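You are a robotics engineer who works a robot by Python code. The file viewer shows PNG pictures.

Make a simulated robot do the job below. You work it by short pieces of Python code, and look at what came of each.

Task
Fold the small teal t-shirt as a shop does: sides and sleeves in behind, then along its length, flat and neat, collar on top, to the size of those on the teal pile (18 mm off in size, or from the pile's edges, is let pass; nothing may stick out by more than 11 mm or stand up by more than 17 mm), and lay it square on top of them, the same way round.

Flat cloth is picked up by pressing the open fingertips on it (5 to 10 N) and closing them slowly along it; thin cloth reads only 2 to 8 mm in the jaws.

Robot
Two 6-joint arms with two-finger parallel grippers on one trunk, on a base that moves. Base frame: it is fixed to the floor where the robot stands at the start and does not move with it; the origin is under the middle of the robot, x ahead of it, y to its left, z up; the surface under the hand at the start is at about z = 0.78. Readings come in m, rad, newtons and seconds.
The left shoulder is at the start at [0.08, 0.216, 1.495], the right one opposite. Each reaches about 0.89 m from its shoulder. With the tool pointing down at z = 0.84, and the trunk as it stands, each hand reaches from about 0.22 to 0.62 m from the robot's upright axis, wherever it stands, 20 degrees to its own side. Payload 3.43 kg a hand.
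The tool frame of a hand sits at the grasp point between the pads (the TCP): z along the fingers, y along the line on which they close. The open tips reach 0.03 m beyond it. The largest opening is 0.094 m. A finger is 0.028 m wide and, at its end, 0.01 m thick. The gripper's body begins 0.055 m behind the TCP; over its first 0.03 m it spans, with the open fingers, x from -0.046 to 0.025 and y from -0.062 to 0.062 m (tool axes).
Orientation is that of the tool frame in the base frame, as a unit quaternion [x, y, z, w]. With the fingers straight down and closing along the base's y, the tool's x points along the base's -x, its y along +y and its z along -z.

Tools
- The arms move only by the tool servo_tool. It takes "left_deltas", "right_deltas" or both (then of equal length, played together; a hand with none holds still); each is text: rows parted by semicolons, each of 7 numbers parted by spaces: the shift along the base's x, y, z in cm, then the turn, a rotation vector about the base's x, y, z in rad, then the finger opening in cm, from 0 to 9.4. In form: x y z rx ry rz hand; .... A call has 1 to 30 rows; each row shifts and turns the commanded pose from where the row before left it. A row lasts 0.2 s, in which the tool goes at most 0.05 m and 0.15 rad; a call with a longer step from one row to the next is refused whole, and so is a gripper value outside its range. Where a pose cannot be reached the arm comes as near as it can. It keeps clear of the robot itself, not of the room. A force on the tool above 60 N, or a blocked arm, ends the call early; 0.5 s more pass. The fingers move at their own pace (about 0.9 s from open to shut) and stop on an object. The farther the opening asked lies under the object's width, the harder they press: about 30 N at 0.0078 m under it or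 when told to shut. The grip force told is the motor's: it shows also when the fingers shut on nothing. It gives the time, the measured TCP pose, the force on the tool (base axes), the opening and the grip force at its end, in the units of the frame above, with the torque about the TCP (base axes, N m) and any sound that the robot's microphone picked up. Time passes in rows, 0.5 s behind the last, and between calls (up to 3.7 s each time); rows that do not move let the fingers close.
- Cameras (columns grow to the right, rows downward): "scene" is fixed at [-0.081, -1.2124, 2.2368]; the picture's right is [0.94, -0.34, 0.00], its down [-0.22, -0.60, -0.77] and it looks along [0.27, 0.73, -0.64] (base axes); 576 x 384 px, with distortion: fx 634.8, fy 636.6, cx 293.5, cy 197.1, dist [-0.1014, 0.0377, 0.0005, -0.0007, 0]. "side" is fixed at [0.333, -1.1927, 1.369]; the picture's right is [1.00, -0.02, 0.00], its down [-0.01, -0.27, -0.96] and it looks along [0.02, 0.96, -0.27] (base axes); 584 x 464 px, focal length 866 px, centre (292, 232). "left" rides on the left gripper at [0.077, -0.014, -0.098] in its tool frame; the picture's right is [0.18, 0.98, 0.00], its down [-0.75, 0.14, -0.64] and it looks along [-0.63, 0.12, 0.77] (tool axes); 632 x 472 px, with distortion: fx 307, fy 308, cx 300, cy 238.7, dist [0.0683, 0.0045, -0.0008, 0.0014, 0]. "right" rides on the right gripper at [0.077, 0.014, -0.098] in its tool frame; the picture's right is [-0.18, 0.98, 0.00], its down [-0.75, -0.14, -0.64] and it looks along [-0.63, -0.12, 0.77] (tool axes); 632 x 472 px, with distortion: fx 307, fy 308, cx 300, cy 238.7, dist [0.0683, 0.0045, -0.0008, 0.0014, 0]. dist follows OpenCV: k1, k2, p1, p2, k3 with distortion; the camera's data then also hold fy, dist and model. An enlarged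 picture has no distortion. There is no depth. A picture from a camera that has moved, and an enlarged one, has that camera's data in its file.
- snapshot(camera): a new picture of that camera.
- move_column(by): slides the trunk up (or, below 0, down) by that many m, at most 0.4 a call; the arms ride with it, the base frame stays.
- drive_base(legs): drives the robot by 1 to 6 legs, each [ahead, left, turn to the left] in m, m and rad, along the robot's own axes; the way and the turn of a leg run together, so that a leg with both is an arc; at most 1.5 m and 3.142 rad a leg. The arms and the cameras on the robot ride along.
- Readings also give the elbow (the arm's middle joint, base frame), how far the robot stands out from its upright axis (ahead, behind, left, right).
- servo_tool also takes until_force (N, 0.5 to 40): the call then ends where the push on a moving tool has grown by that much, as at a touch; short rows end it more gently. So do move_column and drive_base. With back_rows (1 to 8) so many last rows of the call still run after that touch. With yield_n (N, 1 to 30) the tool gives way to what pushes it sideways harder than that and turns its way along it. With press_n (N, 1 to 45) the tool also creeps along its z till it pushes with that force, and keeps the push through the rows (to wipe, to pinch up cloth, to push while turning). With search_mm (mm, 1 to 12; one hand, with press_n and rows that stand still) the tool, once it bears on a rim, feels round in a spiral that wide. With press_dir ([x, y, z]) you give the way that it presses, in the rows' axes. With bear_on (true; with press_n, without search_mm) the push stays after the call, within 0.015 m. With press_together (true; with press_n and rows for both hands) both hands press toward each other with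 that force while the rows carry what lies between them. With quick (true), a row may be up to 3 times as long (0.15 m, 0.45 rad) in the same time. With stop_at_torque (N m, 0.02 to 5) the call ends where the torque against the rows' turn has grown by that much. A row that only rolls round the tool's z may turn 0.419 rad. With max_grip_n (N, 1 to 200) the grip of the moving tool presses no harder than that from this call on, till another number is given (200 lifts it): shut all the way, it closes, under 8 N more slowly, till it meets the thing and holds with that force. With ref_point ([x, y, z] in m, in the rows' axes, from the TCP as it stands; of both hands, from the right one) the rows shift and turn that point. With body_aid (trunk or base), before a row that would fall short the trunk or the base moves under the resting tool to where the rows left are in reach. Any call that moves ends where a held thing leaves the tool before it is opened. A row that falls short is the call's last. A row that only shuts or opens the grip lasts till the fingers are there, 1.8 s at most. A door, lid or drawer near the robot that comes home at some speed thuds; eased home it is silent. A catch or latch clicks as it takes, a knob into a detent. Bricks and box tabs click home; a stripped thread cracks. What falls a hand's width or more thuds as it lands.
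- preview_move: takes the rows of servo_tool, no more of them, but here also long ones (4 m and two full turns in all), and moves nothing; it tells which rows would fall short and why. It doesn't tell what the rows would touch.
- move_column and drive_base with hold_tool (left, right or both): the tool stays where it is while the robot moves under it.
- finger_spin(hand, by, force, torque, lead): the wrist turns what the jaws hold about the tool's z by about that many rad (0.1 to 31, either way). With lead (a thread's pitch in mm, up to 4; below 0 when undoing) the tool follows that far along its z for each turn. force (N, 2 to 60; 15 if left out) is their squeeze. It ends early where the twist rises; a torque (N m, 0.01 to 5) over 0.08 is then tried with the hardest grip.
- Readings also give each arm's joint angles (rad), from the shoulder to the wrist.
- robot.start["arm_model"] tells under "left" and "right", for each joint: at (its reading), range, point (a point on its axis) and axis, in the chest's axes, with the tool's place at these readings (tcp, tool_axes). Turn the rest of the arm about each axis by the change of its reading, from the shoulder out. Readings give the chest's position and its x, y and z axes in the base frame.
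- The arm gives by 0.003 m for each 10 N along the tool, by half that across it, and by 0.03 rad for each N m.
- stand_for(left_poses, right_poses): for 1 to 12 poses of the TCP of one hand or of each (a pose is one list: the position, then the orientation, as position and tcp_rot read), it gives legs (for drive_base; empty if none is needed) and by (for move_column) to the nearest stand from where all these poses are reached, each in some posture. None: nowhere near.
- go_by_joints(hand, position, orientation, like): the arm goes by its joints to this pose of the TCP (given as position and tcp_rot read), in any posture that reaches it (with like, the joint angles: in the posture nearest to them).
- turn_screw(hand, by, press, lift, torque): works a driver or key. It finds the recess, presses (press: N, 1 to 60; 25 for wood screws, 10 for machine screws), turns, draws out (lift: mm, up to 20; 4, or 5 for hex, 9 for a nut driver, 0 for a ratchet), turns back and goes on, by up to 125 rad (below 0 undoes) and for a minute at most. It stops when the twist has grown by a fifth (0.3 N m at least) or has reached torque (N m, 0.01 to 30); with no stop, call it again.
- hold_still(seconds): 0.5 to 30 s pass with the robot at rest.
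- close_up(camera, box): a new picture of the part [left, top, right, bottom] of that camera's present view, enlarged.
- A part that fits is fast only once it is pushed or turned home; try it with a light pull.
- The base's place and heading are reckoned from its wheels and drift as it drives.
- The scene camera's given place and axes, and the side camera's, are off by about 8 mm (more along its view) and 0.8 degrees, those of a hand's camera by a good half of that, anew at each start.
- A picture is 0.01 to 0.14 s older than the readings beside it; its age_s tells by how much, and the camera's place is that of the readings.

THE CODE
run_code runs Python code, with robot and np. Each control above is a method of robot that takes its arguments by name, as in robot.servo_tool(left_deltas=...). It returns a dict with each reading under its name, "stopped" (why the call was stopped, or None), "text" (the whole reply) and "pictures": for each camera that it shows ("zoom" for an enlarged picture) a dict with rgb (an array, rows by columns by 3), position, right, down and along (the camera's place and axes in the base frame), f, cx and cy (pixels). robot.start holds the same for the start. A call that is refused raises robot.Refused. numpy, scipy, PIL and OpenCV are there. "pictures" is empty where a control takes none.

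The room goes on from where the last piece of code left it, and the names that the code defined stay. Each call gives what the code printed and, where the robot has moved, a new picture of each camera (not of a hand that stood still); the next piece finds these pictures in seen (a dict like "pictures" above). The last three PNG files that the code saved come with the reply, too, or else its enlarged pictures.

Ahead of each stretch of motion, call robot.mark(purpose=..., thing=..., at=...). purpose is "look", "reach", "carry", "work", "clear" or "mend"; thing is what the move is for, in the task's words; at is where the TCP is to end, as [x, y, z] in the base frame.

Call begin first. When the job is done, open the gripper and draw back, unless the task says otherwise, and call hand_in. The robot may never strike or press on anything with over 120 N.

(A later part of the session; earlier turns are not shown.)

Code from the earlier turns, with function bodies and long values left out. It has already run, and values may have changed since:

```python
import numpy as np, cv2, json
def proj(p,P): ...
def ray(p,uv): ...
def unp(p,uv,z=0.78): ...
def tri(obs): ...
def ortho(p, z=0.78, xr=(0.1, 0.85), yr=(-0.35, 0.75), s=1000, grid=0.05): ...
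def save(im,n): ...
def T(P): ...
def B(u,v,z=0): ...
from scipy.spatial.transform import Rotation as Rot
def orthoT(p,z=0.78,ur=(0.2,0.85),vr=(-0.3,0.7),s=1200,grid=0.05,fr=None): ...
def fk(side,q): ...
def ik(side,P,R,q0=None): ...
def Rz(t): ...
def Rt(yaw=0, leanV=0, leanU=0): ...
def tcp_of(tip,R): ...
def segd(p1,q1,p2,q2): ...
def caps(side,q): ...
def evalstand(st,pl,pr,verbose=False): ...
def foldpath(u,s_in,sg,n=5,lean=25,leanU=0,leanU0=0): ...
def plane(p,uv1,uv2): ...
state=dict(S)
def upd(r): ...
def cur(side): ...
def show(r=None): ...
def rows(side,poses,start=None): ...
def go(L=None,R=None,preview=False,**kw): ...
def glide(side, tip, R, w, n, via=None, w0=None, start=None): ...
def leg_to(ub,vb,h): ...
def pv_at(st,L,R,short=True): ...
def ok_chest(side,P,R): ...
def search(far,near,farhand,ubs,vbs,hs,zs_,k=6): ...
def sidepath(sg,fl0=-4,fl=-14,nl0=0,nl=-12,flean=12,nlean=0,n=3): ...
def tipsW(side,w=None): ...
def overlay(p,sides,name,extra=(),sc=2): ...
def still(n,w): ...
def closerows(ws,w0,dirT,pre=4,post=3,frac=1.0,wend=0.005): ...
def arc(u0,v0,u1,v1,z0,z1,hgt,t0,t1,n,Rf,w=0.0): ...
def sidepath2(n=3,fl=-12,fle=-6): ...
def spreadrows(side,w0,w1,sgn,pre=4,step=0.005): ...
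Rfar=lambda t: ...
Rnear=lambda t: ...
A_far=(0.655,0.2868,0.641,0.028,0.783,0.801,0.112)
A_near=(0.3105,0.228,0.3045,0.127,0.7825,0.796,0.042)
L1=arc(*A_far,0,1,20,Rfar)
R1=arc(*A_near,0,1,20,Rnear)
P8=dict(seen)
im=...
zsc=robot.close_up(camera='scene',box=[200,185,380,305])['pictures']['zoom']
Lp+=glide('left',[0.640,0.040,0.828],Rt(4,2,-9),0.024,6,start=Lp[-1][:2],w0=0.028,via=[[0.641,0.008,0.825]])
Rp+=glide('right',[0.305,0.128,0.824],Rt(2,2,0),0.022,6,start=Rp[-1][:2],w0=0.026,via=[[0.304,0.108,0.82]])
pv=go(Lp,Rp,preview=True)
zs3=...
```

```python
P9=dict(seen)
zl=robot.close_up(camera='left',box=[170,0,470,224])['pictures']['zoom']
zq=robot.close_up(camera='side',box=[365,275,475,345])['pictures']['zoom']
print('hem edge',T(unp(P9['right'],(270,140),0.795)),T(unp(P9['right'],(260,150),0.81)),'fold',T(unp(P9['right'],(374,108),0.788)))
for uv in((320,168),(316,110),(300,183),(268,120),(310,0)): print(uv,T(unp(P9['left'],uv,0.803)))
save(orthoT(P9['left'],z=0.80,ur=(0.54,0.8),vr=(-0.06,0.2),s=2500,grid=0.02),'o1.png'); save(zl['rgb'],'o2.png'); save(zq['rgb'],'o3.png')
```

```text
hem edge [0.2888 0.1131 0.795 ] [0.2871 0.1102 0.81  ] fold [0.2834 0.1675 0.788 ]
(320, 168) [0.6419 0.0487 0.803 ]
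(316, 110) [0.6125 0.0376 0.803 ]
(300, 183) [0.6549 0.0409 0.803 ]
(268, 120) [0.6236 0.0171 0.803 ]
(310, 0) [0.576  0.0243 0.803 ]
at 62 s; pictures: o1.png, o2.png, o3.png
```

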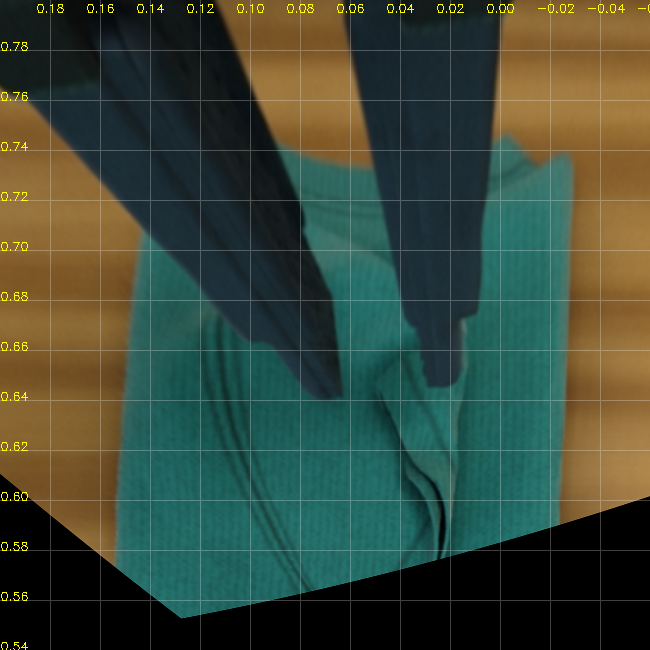

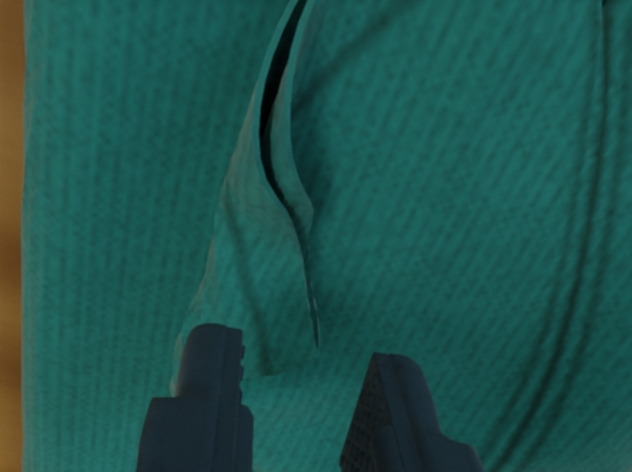

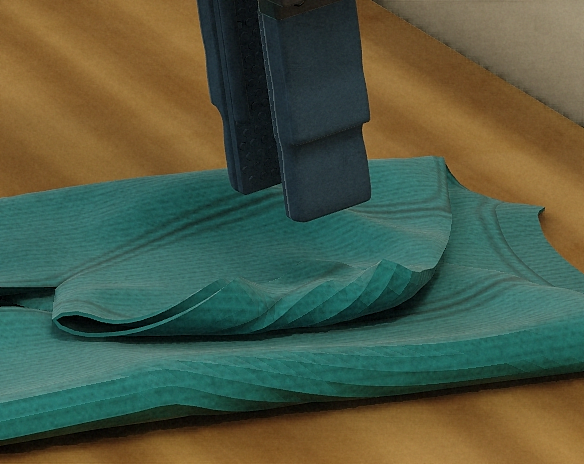

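```python
robot.mark(purpose='work',thing='left sleeve cuff and side edge of the teal t-shirt',at=list(B(0.641,0.03,0.82)))
Lp=glide('left',[0.643,0.066,0.792],Rt(4,3,-4),0.006,7,via=[[0.643,0.07,0.825]])
Rp=glide('right',[0.303,0.132,0.789],Rt(2,3,0),0.006,7,via=[[0.304,0.133,0.82]])
pv=go(Lp,Rp,preview=True)
def spread2(side,w0,w1,sgn,n,ntot,pre=4):
    yax=Rot.from_quat(state[side+'_tcp_rot']).as_matrix()[:,1]
    out=['0 0 0 0 0 0 %.2f'%(w0*100)]*pre
    for i in range(1,n+1):
        d=sgn*yax*(w1-w0)/n/2*100; out.append('%.3f %.3f %.3f 0 0 0 %.2f'%(*d,(w0+(w1-w0)*i/n)*100))
    out+=['0 0 0 0 0 0 %.2f'%(w1*100)]*(ntot-n)
    return '; '.join(out)
if 'every row' in pv['text']:
    r=go(Lp,Rp)
    r=upd(robot.servo_tool(left_deltas=spread2('left',0.006,0.076,-1,14,14),right_deltas=spread2('right',0.006,0.040,-1,8,14),press_n=5)); show(r)
    zr=robot.close_up(camera='right',box=[150,80,430,289])['pictures']['zoom']
    zq=robot.close_up(camera='side',box=[365,275,475,345])['pictures']['zoom']
```

```text
every row is in reach
stopped: None
left tip [0.6432 0.0656 0.792 ] z [ 0.069 -0.047 -0.997] y [-0.073  0.996 -0.052] F [ 1.2 -1.2  0.8] w 0.0056 g 0.1
right tip [0.3029 0.1322 0.7886] z [-0.003 -0.048 -0.999] y [-0.033  0.998 -0.048] F [-1.8 -1.8  0.6] w 0.0036 g 0.0
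base [-0.0567, 0.3112, -0.101] chest [-0.0582, 0.3099, 1.3247] t 63.6
stopped: None
left tip [0.6462 0.031  0.789 ] z [ 0.069 -0.043 -0.997] y [-0.073  0.996 -0.048] F [-0.2  0.5  4.1] w 0.0756 g 0.1
right tip [0.3033 0.116  0.7855] z [-0.003 -0.048 -0.999] y [-0.033  0.998 -0.048] F [-1.7  1.5  5.1] w 0.0404 g 0.3
base [-0.0567, 0.3112, -0.101] chest [-0.0593, 0.3102, 1.3247] t 67.7
at 68 s; pictures: scene, right, left, side, 260_zoom.png, 261_zoom.png
```

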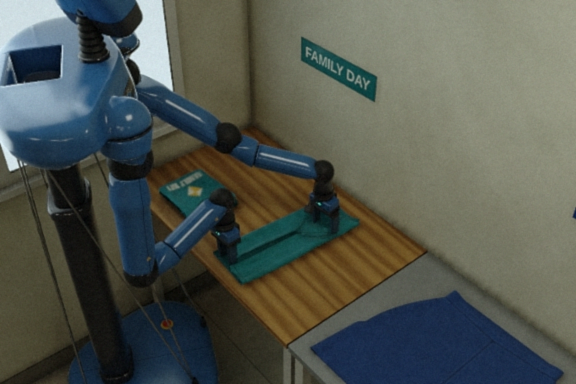

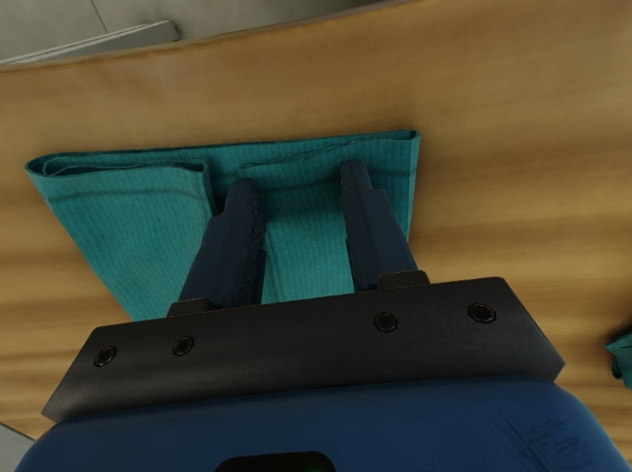

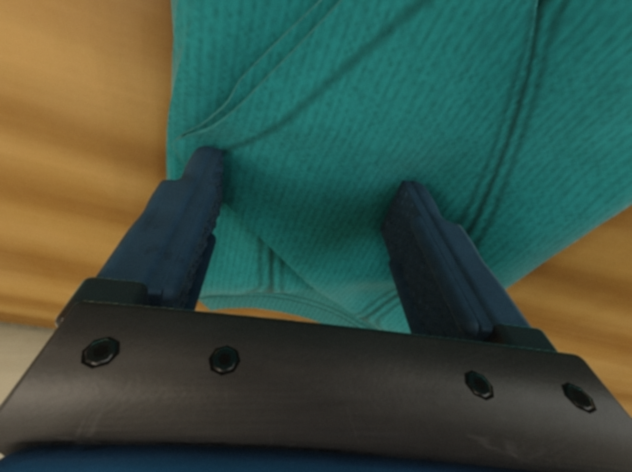

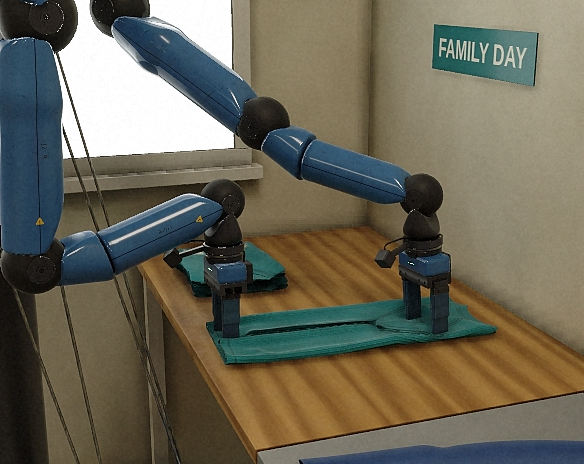

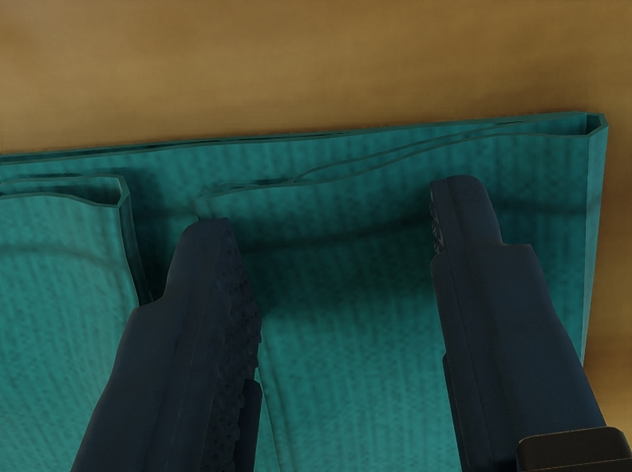

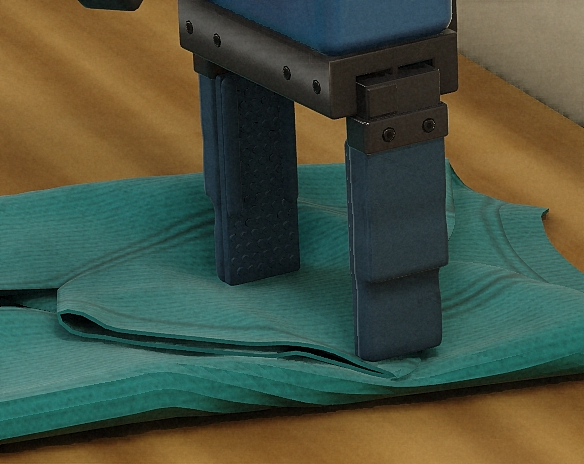

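```python
def lenpath(side,n=8,l0=-7,lm=-25,l1=-6):
    s=1 if side=='left' else -1; out=[]
    for t in np.linspace(0,1,n+1):
        th=np.pi*t; k=0.6*(1-np.cos(th))/2+0.4*t
        tip=[0.30+(0.725-0.30)*k,0.081+s*0.063+(0.058-0.081)*k,0.785+0.02*t+0.175*np.sin(th)]
        R=Rt(-s*90+3,0,l0+(l1-l0)*t+(lm-(l0+l1)/2)*np.sin(th)); out.append((tcp_of(tip,R),R))
    return out
for st in((0.05,0.07,2,1.325),(0.05,0.07,2,1.35),(0.03,0.07,2,1.35)):
    print(st,evalstand(st,lenpath('left'),lenpath('right')),pv_at(st,lenpath('left'),lenpath('right'),False))
print(evalstand((0.05,0.07,2,1.325),lenpath('left'),lenpath('right'),True))
```

```text
(0.05, 0.07, 2, 1.325) (0.0043, np.float64(0.036), np.float64(0.0)) every row is in reach
(0.05, 0.07, 2, 1.35) (0.0, np.float64(0.036), np.float64(0.06)) every row is in reach
(0.03, 0.07, 2, 1.35) (0.0084, np.float64(0.036), np.float64(-0.08)) left hand would fall short: row 9 (row 9: the arm is stretched; short by 0.013 m and 0.017 rad; the last pose is in reach with the trunk moved by -0.05 m; with body_aid the robot looks for a place from which the rows are in reach)
[-0.8  -0.41  0.    2.22 -0.09 -1.72 -0.77] [-0.84 -0.4   0.    2.22 -0.1  -1.74 -0.77] 0.036 0.0
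[-0.8  -0.35  0.    2.39 -0.17 -1.86 -0.82] [-0.82 -0.35  0.    2.39 -0.19 -1.87 -0.84] 0.036 0.0
[-0.73 -0.21  0.    2.46 -0.24 -1.97 -0.95] [-0.73 -0.22  0.    2.48 -0.26 -1.98 -0.99] 0.036 0.0
[-0.63 -0.03  0.    2.42 -0.25 -2.01 -1.08] [-0.59 -0.07  0.    2.45 -0.27 -2.01 -1.16] 0.038 0.0043
[-0.53  0.15  0.    2.26 -0.22 -2.01 -1.16] [-0.46  0.1   0.    2.31 -0.23 -2.01 -1.27] 0.036 0.0043
[-0.44  0.29  0.    2.01 -0.17 -1.92 -1.2 ] [-0.36  0.25  0.    2.08 -0.16 -1.94 -1.32] 0.036 0.0043
[-0.39  0.43  0.    1.69 -0.12 -1.8  -1.21] [-0.28  0.38  0.    1.78 -0.11 -1.83 -1.35] 0.036 0.0043
[-0.34  0.58  0.    1.28 -0.07 -1.64 -1.22] [-0.24  0.51  0.    1.4  -0.06 -1.69 -1.37] 0.036 0.0043
[-0.32  0.81  0.    0.67 -0.03 -1.38 -1.23] [-0.2   0.7   0.    0.88 -0.03 -1.48 -1.38] 0.036 0.0043
(0.0043, np.float64(0.036), np.float64(0.0))
at 68 s; pictures: scene, side
```

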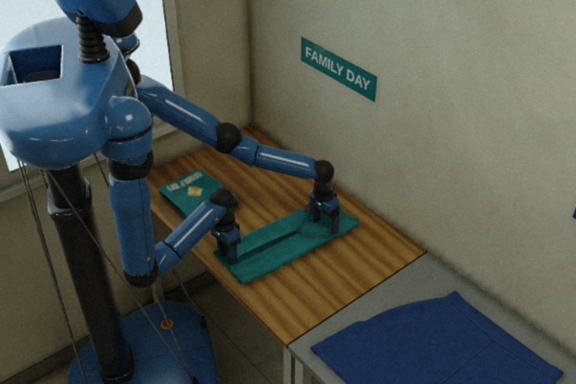

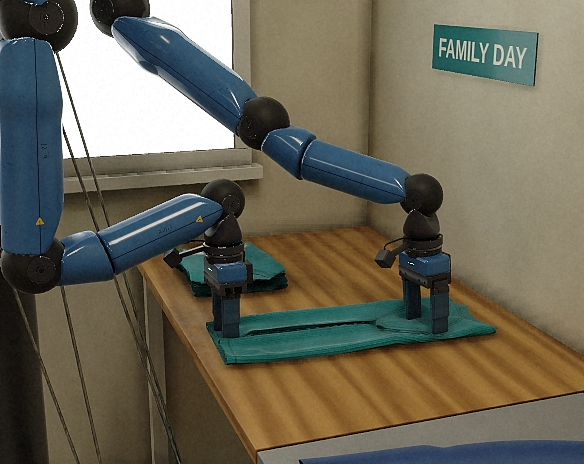

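```python
robot.mark(purpose='clear',thing='teal t-shirt with both sides folded in',at=list(B(0.62,0.03,0.875)))
Lp=glide('left',[0.625,0.035,0.845],Rt(-12,0,-8),0.06,5,via=[[0.646,0.031,0.83]])
Rp=glide('right',[0.300,0.116,0.838],Rt(16,0,-8),0.036,5,via=[[0.303,0.116,0.82]])
pv=go(Lp,Rp,preview=True)
if 'every row' in pv['text']:
    r=go(Lp,Rp)
    st3=(0.05,0.065,3,1.325)
    robot.mark(purpose='reach',thing='hem of the teal t-shirt',at=list(B(0.29,0.14,0.815)))
    r=upd(robot.drive_base(legs=[leg_to(*st3[:3])])); show(r)
    zs3=robot.close_up(camera='side',box=[190,250,520,400])['pictures']['zoom']
```

```text
every row is in reach
stopped: None
left tip [0.6247 0.0339 0.8429] z [ 0.136 -0.002 -0.991] y [0.207 0.978 0.026] F [ 0.2  0.8 -0.2] w 0.0596 g 0.0
right tip [0.2992 0.1152 0.8367] z [ 0.14  -0.003 -0.99 ] y [-0.275  0.96  -0.042] F [-1.1 -0.4 -0.7] w 0.0372 g 0.1
base [-0.0568, 0.3112, -0.101] chest [-0.0584, 0.3099, 1.3247] t 69.2
stopped: None
left tip [0.6924 0.1017 0.843 ] z [ 0.123  0.059 -0.991] y [-0.282  0.959  0.023] F [0.6 0.9 0.6] w 0.0596 g 0.1
right tip [0.3676 0.019  0.8367] z [ 0.125  0.061 -0.99 ] y [-0.696  0.716 -0.044] F [-0.3 -2.5  0.3] w 0.0372 g 0.1
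base [0.0236, 0.0828, 0.393] chest [0.0228, 0.0842, 1.3247] t 71.2
at 71 s; pictures: scene, right, left, side, 270_zoom.png
```

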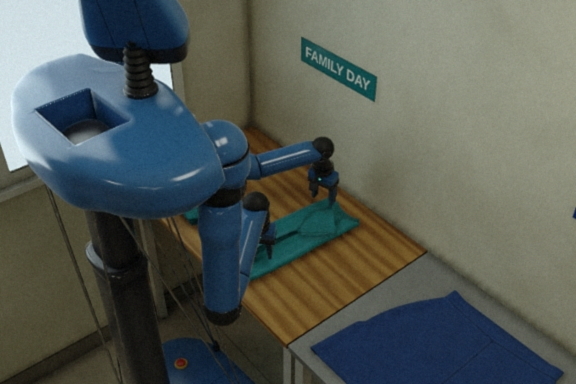

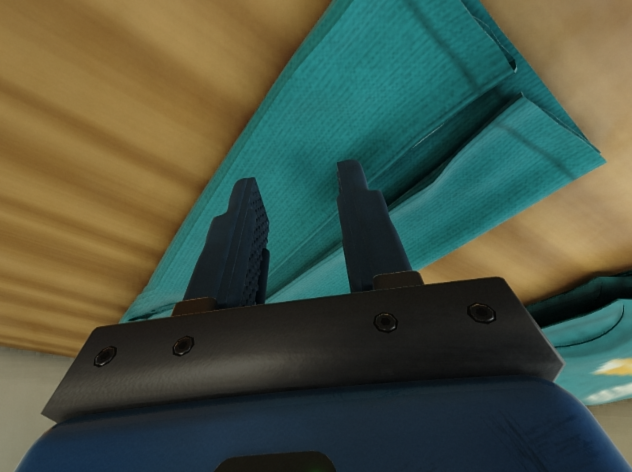

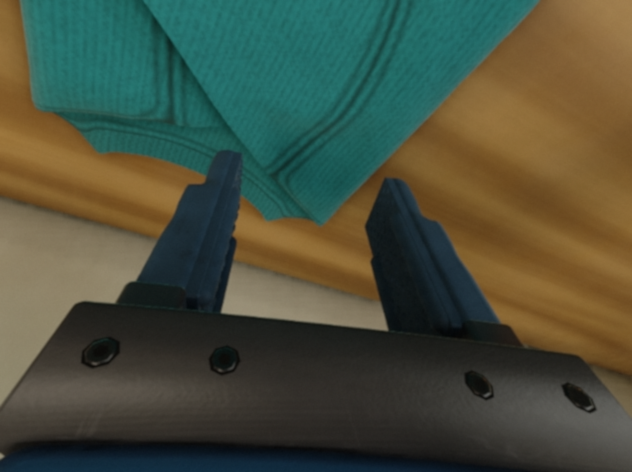

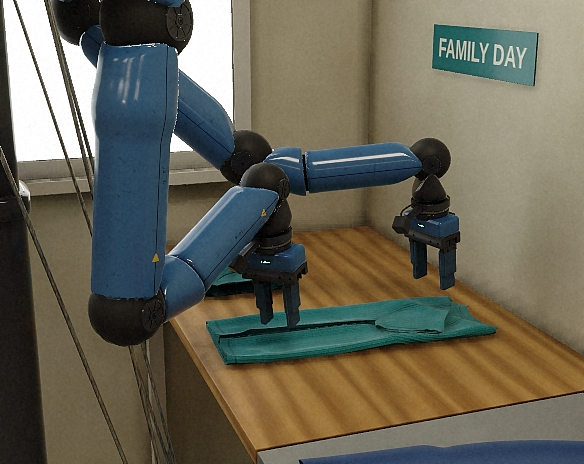

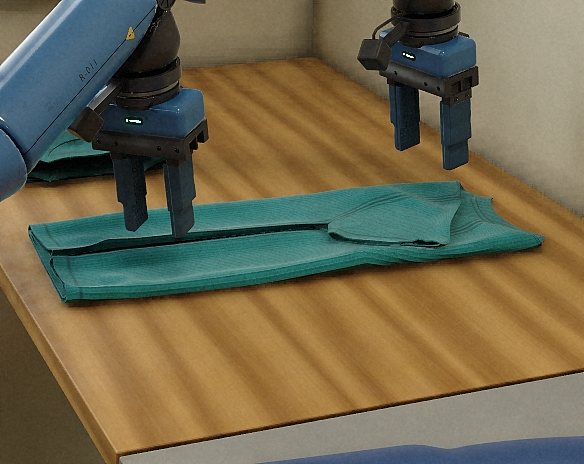

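```python
P10=dict(seen)
overlay(zs3,['left','right'],'o2.png',sc=2)
im=np.vstack([orthoT(P10['left'],z=0.787,ur=(0.58,0.82),vr=(-0.08,0.24),s=2000,grid=0.02),orthoT(P10['right'],z=0.789,ur=(0.22,0.58),vr=(-0.08,0.24),s=2000,grid=0.02)])
save(im,'o1.png')
for n,uv,z in(('collarR',(101,153),0.784),('collarL',(270,221),0.784),('shR',(36,108),0.789),('shL',(321,224),0.792)): print(n,T(unp(P10['left'],uv,z)))
print('hemL',T(unp(P10['right'],(605,160),0.789)))
print('collarL tri',T(tri([(P10['left'],(270,221)),(zs3,(491,198))])[0]),tri([(P10['left'],(270,221)),(zs3,(491,198))])[1])
print('shL tri',T(tri([(P10['left'],(321,224)),(zs3,(458,181))])[0]),tri([(P10['left'],(321,224)),(zs3,(458,181))])[1])
```

```text
collarR [ 0.766  -0.0037  0.784 ]
collarL [0.7727 0.1137 0.784 ]
shR [ 0.7471 -0.0317  0.789 ]
shL [0.7505 0.1471 0.792 ]
hemL [0.283  0.1731 0.789 ]
collarL tri [0.7806 0.1163 0.776 ] [0.00025036666634227034, 0.00025036666634231994]
shL tri [0.7577 0.1505 0.7859] [0.0015316721385389043, 0.0015316721385388342]
at 71 s; pictures: o2.png, o1.png
```

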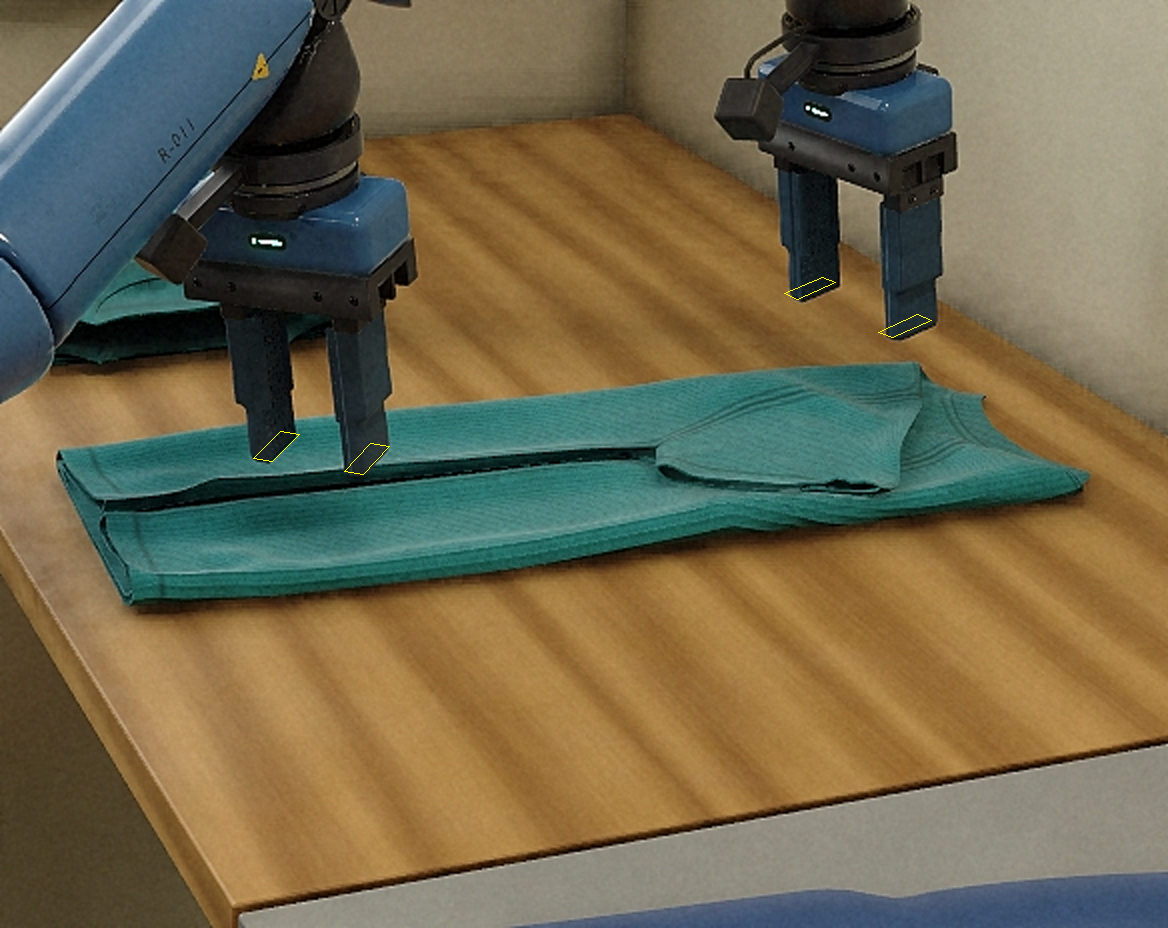

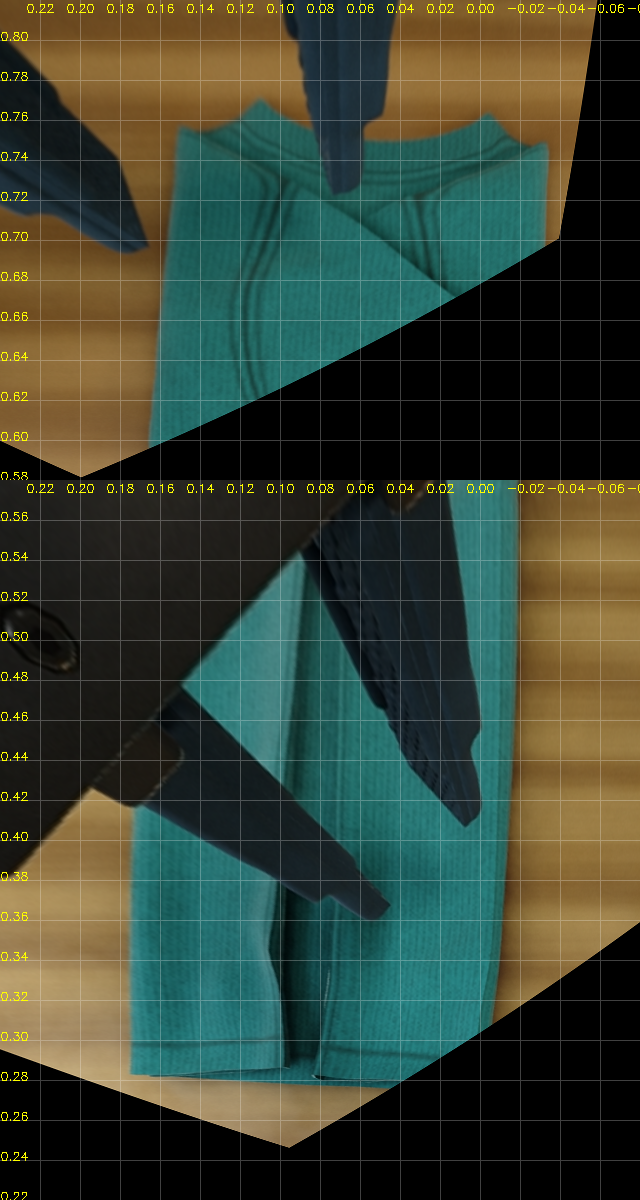

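```python
YA=3.5
RL=lambda l:Rz(np.radians(YA))@Rt(-90,0,l); RR=lambda l:Rz(np.radians(YA))@Rt(90,0,l)
Lp=glide('left',[0.297,0.150,0.812],RL(-6),0.036,17,via=[[0.5,0.19,0.85],[0.30,0.17,0.84]])
Rp=glide('right',[0.289,0.023,0.812],RR(-6),0.036,17,via=[[0.30,0.0,0.84]])
pv=go(Lp,Rp,preview=True)
if 'every row' in pv['text']:
    r=go(Lp,Rp)
```

```text
every row is in reach
stopped: None
left tip [0.2979 0.1475 0.8115] z [ 0.109  0.008 -0.994] y [0.992 0.06  0.11 ] F [0.4 0.4 1.2] w 0.0376 g 0.1
right tip [0.2896 0.0209 0.8115] z [ 0.103  0.003 -0.995] y [-0.993 -0.057 -0.103] F [-2.3 -1.2 -0.9] w 0.0372 g 0.1
base [0.0238, 0.0824, 0.392] chest [0.0246, 0.0818, 1.3247] t 75.0
at 75 s; pictures: scene, right, left, side
```

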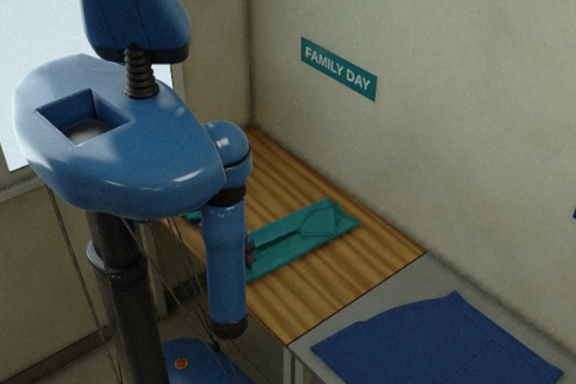

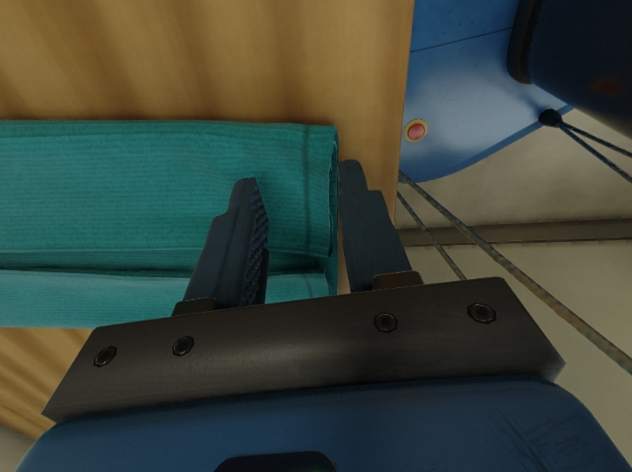

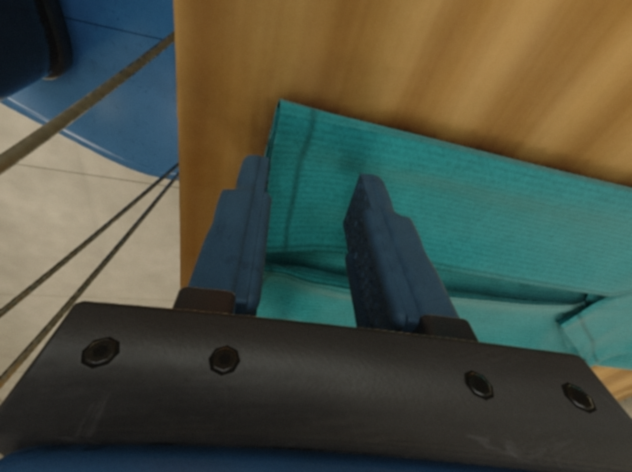

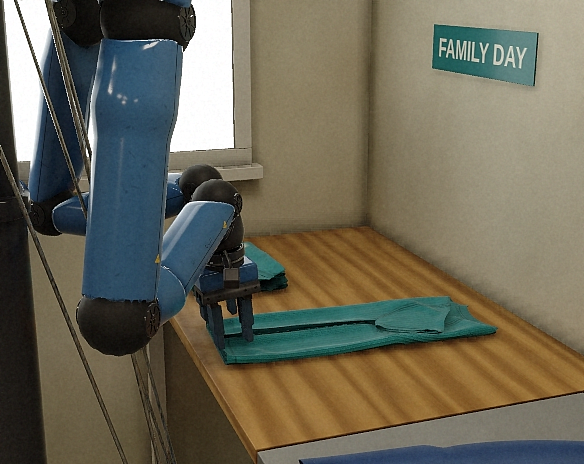

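```python
P11=dict(seen)
zl=robot.close_up(camera='left',box=[200,80,420,244])['pictures']['zoom']
zr=robot.close_up(camera='right',box=[200,100,420,264])['pictures']['zoom']
overlay(zl,['left'],'o1.png',sc=1); overlay(zr,['right'],'o2.png',sc=1)
print('L corner',T(unp(P11['left'],(281,100),0.787)),'edge',T(unp(P11['left'],(267,150),0.784)),T(unp(P11['left'],(272,160),0.791)))
print('R corner',T(unp(P11['right'],(337,127),0.788)),'edge',T(unp(P11['right'],(339,165),0.783)),T(unp(P11['right'],(329,190),0.793)),T(unp(P11['right'],(337,270),0.783)))
for s in('left','right'): print([T(x) for x in tipsW(s)[:,0]])
```

```text
L corner [0.2851 0.1791 0.787 ] edge [0.2832 0.1531 0.784 ] [0.2858 0.1515 0.791 ]
R corner [ 0.2708 -0.0002  0.788 ] edge [0.2708 0.0224 0.783 ] [0.2765 0.0315 0.793 ] [0.276  0.1047 0.783 ]
[array([0.2784, 0.1603, 0.8094]), array([0.3157, 0.1626, 0.8136])]
[array([0.3089, 0.008 , 0.8134]), array([0.2719, 0.0059, 0.8096])]
at 75 s; pictures: o1.png, o2.png
```

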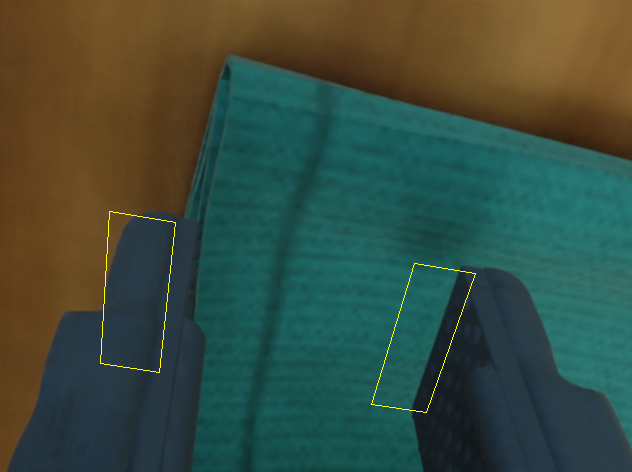

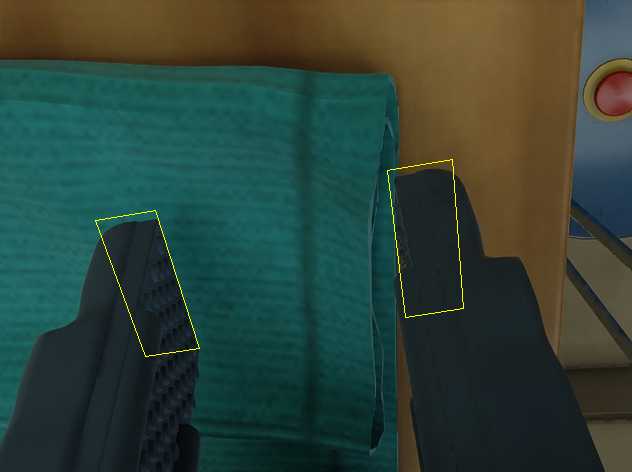

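```python
r=go(glide('left',[0.2975,0.150,0.787],RL(-6),0.036,4,w0=0.036),glide('right',[0.2872,0.024,0.787],RR(-6),0.036,4,w0=0.036))
robot.mark(purpose='work',thing='hem of the teal t-shirt',at=list(B(0.72,0.12,0.835)))
ws=[0.032,0.028,0.024,0.020,0.016,0.012,0.006,0]
cr=closerows(ws,0.036,[0.998,0.06,0],pre=5,wend=0.008)
r=upd(robot.servo_tool(left_deltas=cr,right_deltas=cr,press_n=7)); show(r)
zl=robot.close_up(camera='left',box=[200,80,420,244])['pictures']['zoom']
zr=robot.close_up(camera='right',box=[190,90,410,254])['pictures']['zoom']
zs4=robot.close_up(camera='side',box=[190,290,330,380])['pictures']['zoom']
```

```text
stopped: None
left tip [0.298  0.1505 0.7869] z [ 0.103  0.001 -0.995] y [0.993 0.06  0.103] F [ 1.1 -0.3  1.8] w 0.0356 g 0.1
right tip [0.2872 0.0239 0.7873] z [ 0.107  0.012 -0.994] y [-0.992 -0.064 -0.107] F [-1.8 -1.7 -0.1] w 0.0372 g 0.0
base [0.0238, 0.0824, 0.392] chest [0.0244, 0.0816, 1.3247] t 76.6
stopped: None
left tip [0.312  0.1514 0.7851] z [ 0.109  0.002 -0.994] y [0.992 0.057 0.109] F [-1.1  2.   7.3] w 0.008 g 8.1
right tip [0.3014 0.0262 0.7834] z [ 0.109  0.016 -0.994] y [-0.992 -0.065 -0.11 ] F [-2.4 -1.2  6.6] w 0.006 g 4.8
base [0.0238, 0.0824, 0.392] chest [0.0234, 0.0813, 1.3247] t 84.7
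at 85 s; pictures: scene, right, left, side, 279_zoom.png, 280_zoom.png, 281_zoom.png
```

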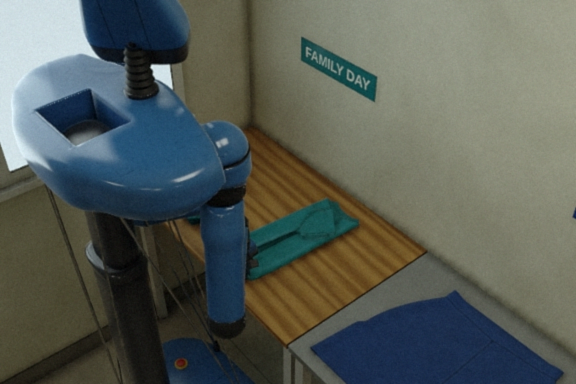

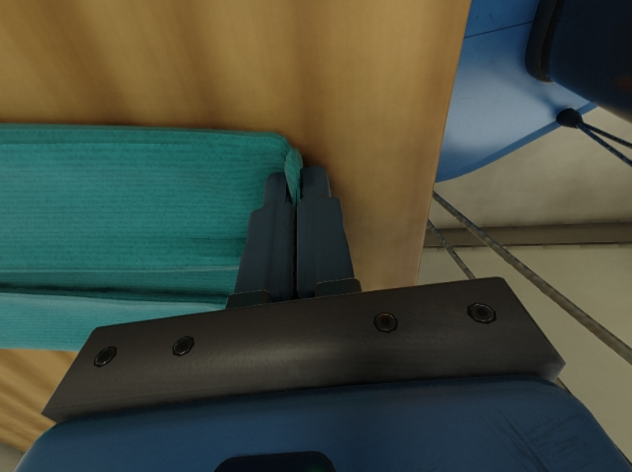

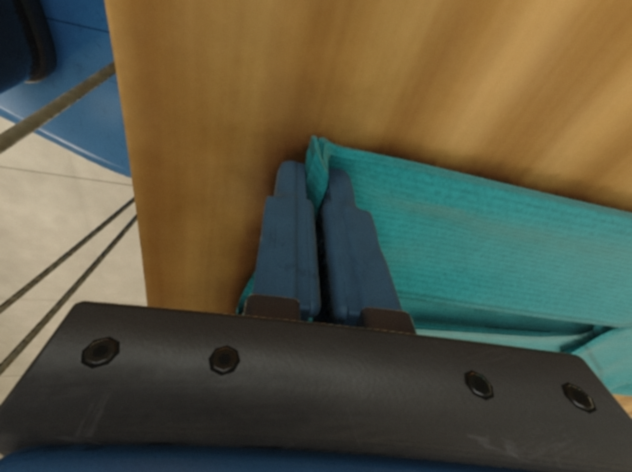

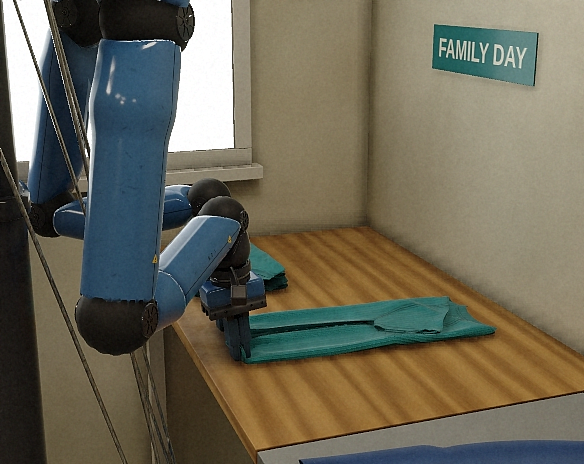

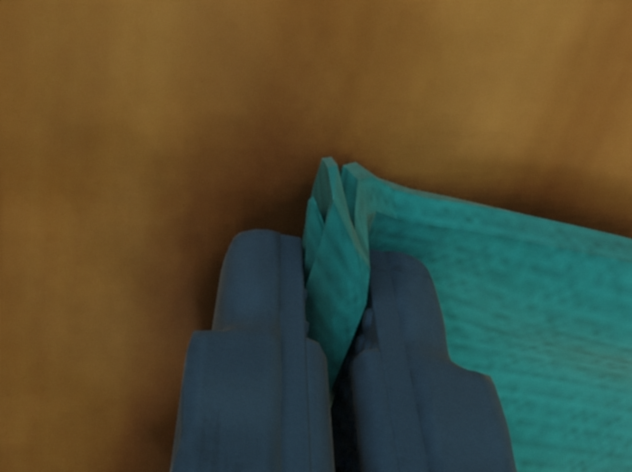

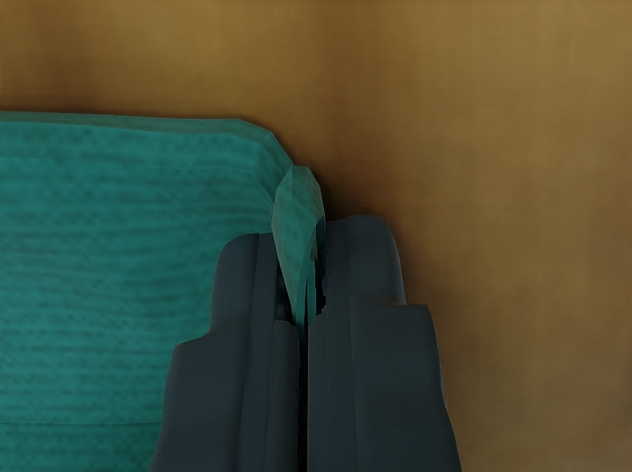

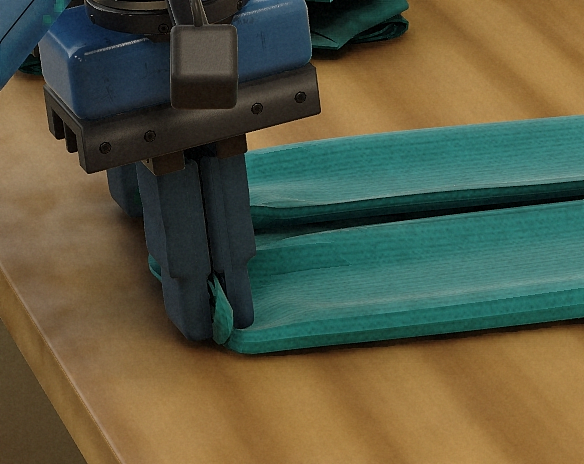

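```python
lean=lambda t:-6-22*np.sin(np.pi*t)**1.2 if t<1 else -6
RfL=lambda t:RL(lean(t)); RfR=lambda t:RR(lean(t))
A_L=(0.312,0.1514,0.715,0.122,0.785,0.806,0.175); A_R=(0.3014,0.0262,0.711,-0.004,0.7834,0.806,0.175)
L1=arc(*A_L,0,0.55,14,RfL); R1=arc(*A_R,0,0.55,14,RfR)
L2=arc(*A_L,0.55,1,14,RfL); R2=arc(*A_R,0.55,1,14,RfR)
pv=go(L1+L2,R1+R2,preview=True)
if 'every row' in pv['text']:
    r=go(L1,R1)
    zs3=robot.close_up(camera='side',box=[280,170,530,390])['pictures']['zoom']
```

```text
every row is in reach
stopped: None
left tip [0.5407 0.1354 0.9664] z [ 0.458  0.033 -0.889] y [0.887 0.057 0.459] F [-0.9  0.4  0.8] w 0.0072 g 6.2
right tip [0.534  0.0086 0.9651] z [ 0.461  0.021 -0.887] y [-0.885 -0.057 -0.462] F [ 0.6 -2.6 -0.2] w 0.0056 g 3.5
base [0.0238, 0.0824, 0.392] chest [0.0245, 0.0817, 1.3247] t 88.7
at 89 s; pictures: scene, right, left, side, 285_zoom.png
```

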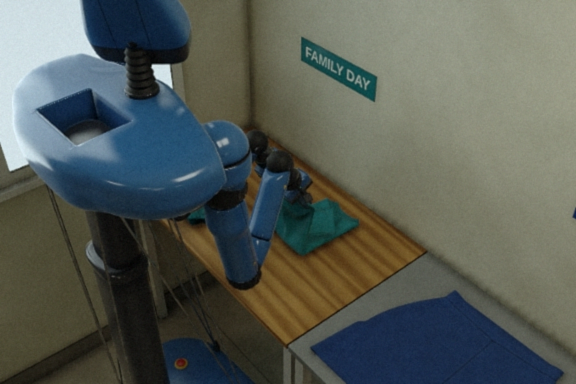

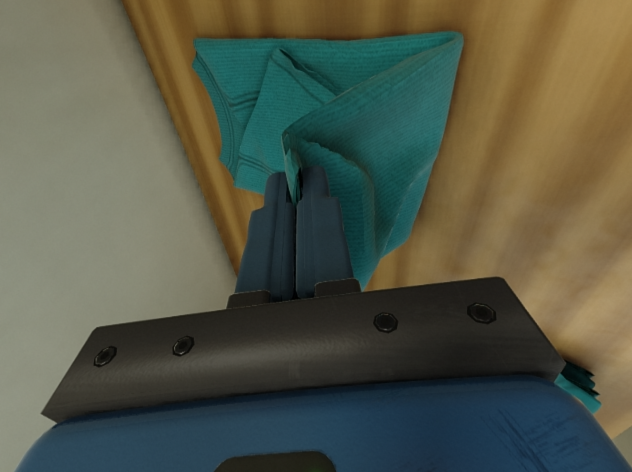

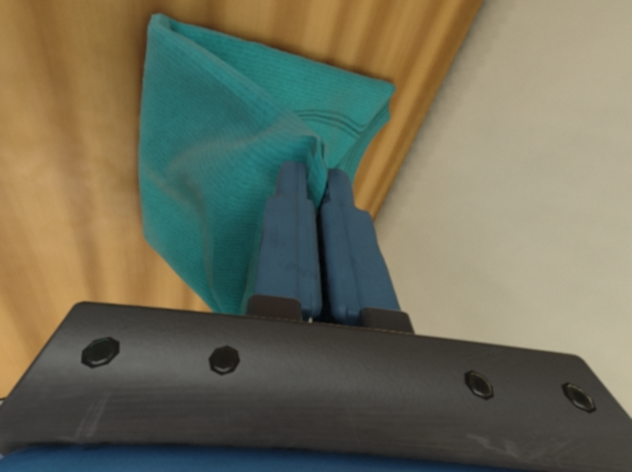

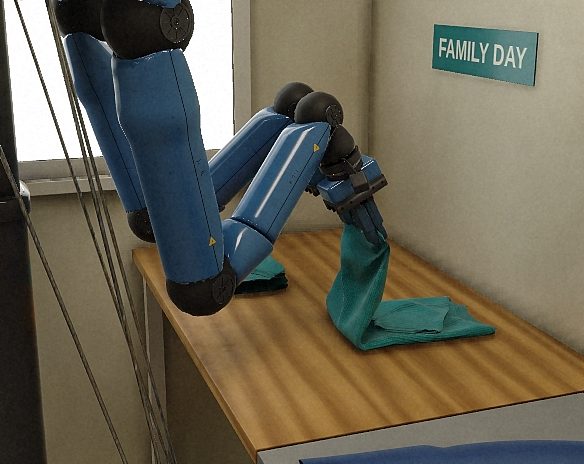

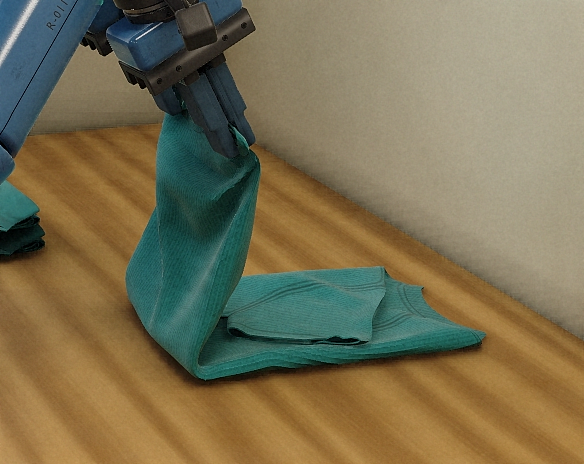

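```python
r=go(L2[:9],R2[:9])
zs3=robot.close_up(camera='side',box=[330,240,530,380])['pictures']['zoom']
```

```text
stopped: None
left tip [0.6738 0.1249 0.8873] z [ 0.262  0.014 -0.965] y [0.963 0.061 0.262] F [-0.5  0.8  0.9] w 0.0072 g 6.7
right tip [ 0.6699 -0.001   0.8862] z [ 0.259  0.021 -0.966] y [-0.964 -0.056 -0.259] F [-1.1 -1.7 -1.3] w 0.0056 g 3.6
base [0.0238, 0.0824, 0.392] chest [0.0254, 0.0818, 1.3247] t 90.9
at 91 s; pictures: scene, right, left, side, 288_zoom.png
```

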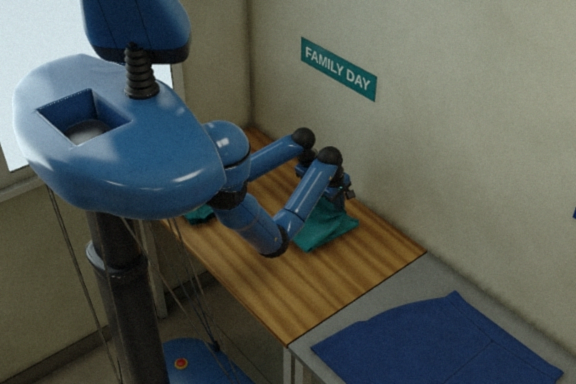

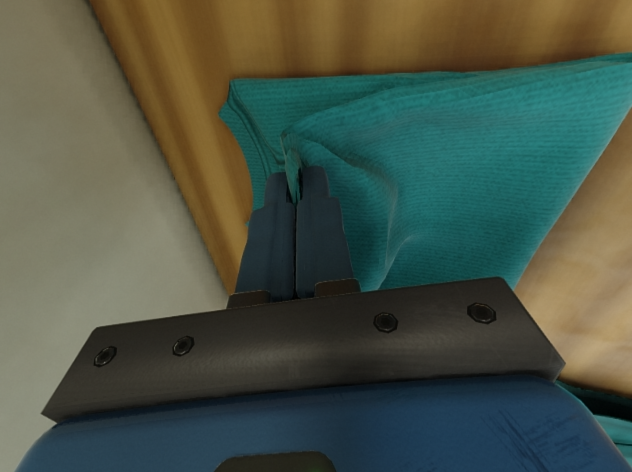

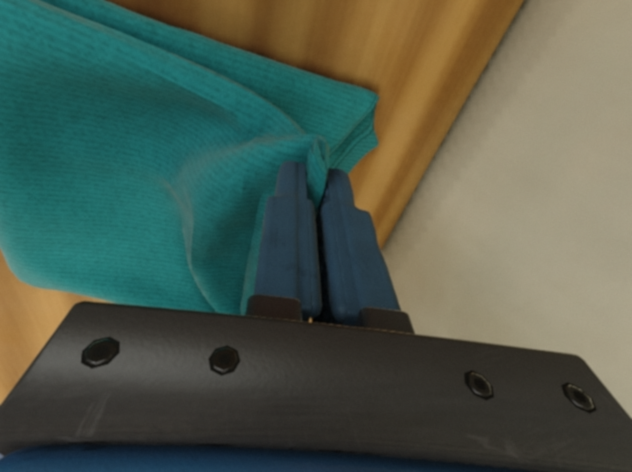

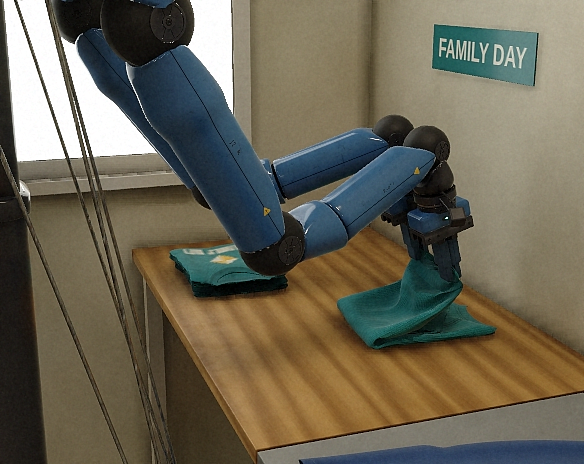

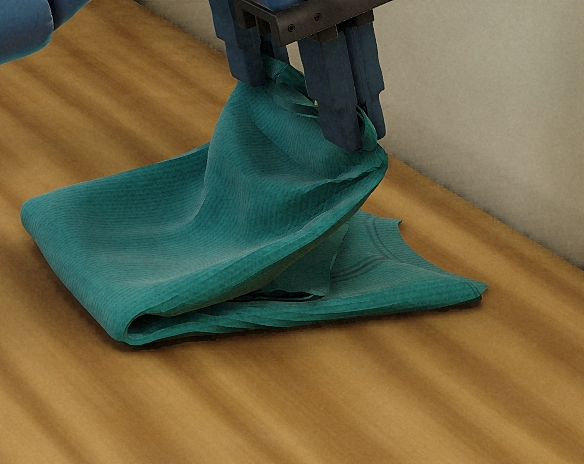

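```python
r=go(L2[9:],R2[9:])
zs3=robot.close_up(camera='side',box=[330,260,530,380])['pictures']['zoom']
zl=robot.close_up(camera='left',box=[160,40,460,264])['pictures']['zoom']
zr=robot.close_up(camera='right',box=[150,60,450,284])['pictures']['zoom']
```

```text
stopped: None
left tip [0.7148 0.1222 0.8066] z [ 0.105  0.005 -0.994] y [0.992 0.064 0.105] F [1.  0.4 1.3] w 0.0072 g 4.8
right tip [ 0.711  -0.0041  0.807 ] z [ 0.109  0.003 -0.994] y [-0.992 -0.06  -0.109] F [-1.3 -0.8 -0.6] w 0.0056 g 3.6
base [0.0238, 0.0824, 0.392] chest [0.0244, 0.0816, 1.3247] t 93.2
at 93 s; pictures: scene, right, left, side, 291_zoom.png, 292_zoom.png, 293_zoom.png
```

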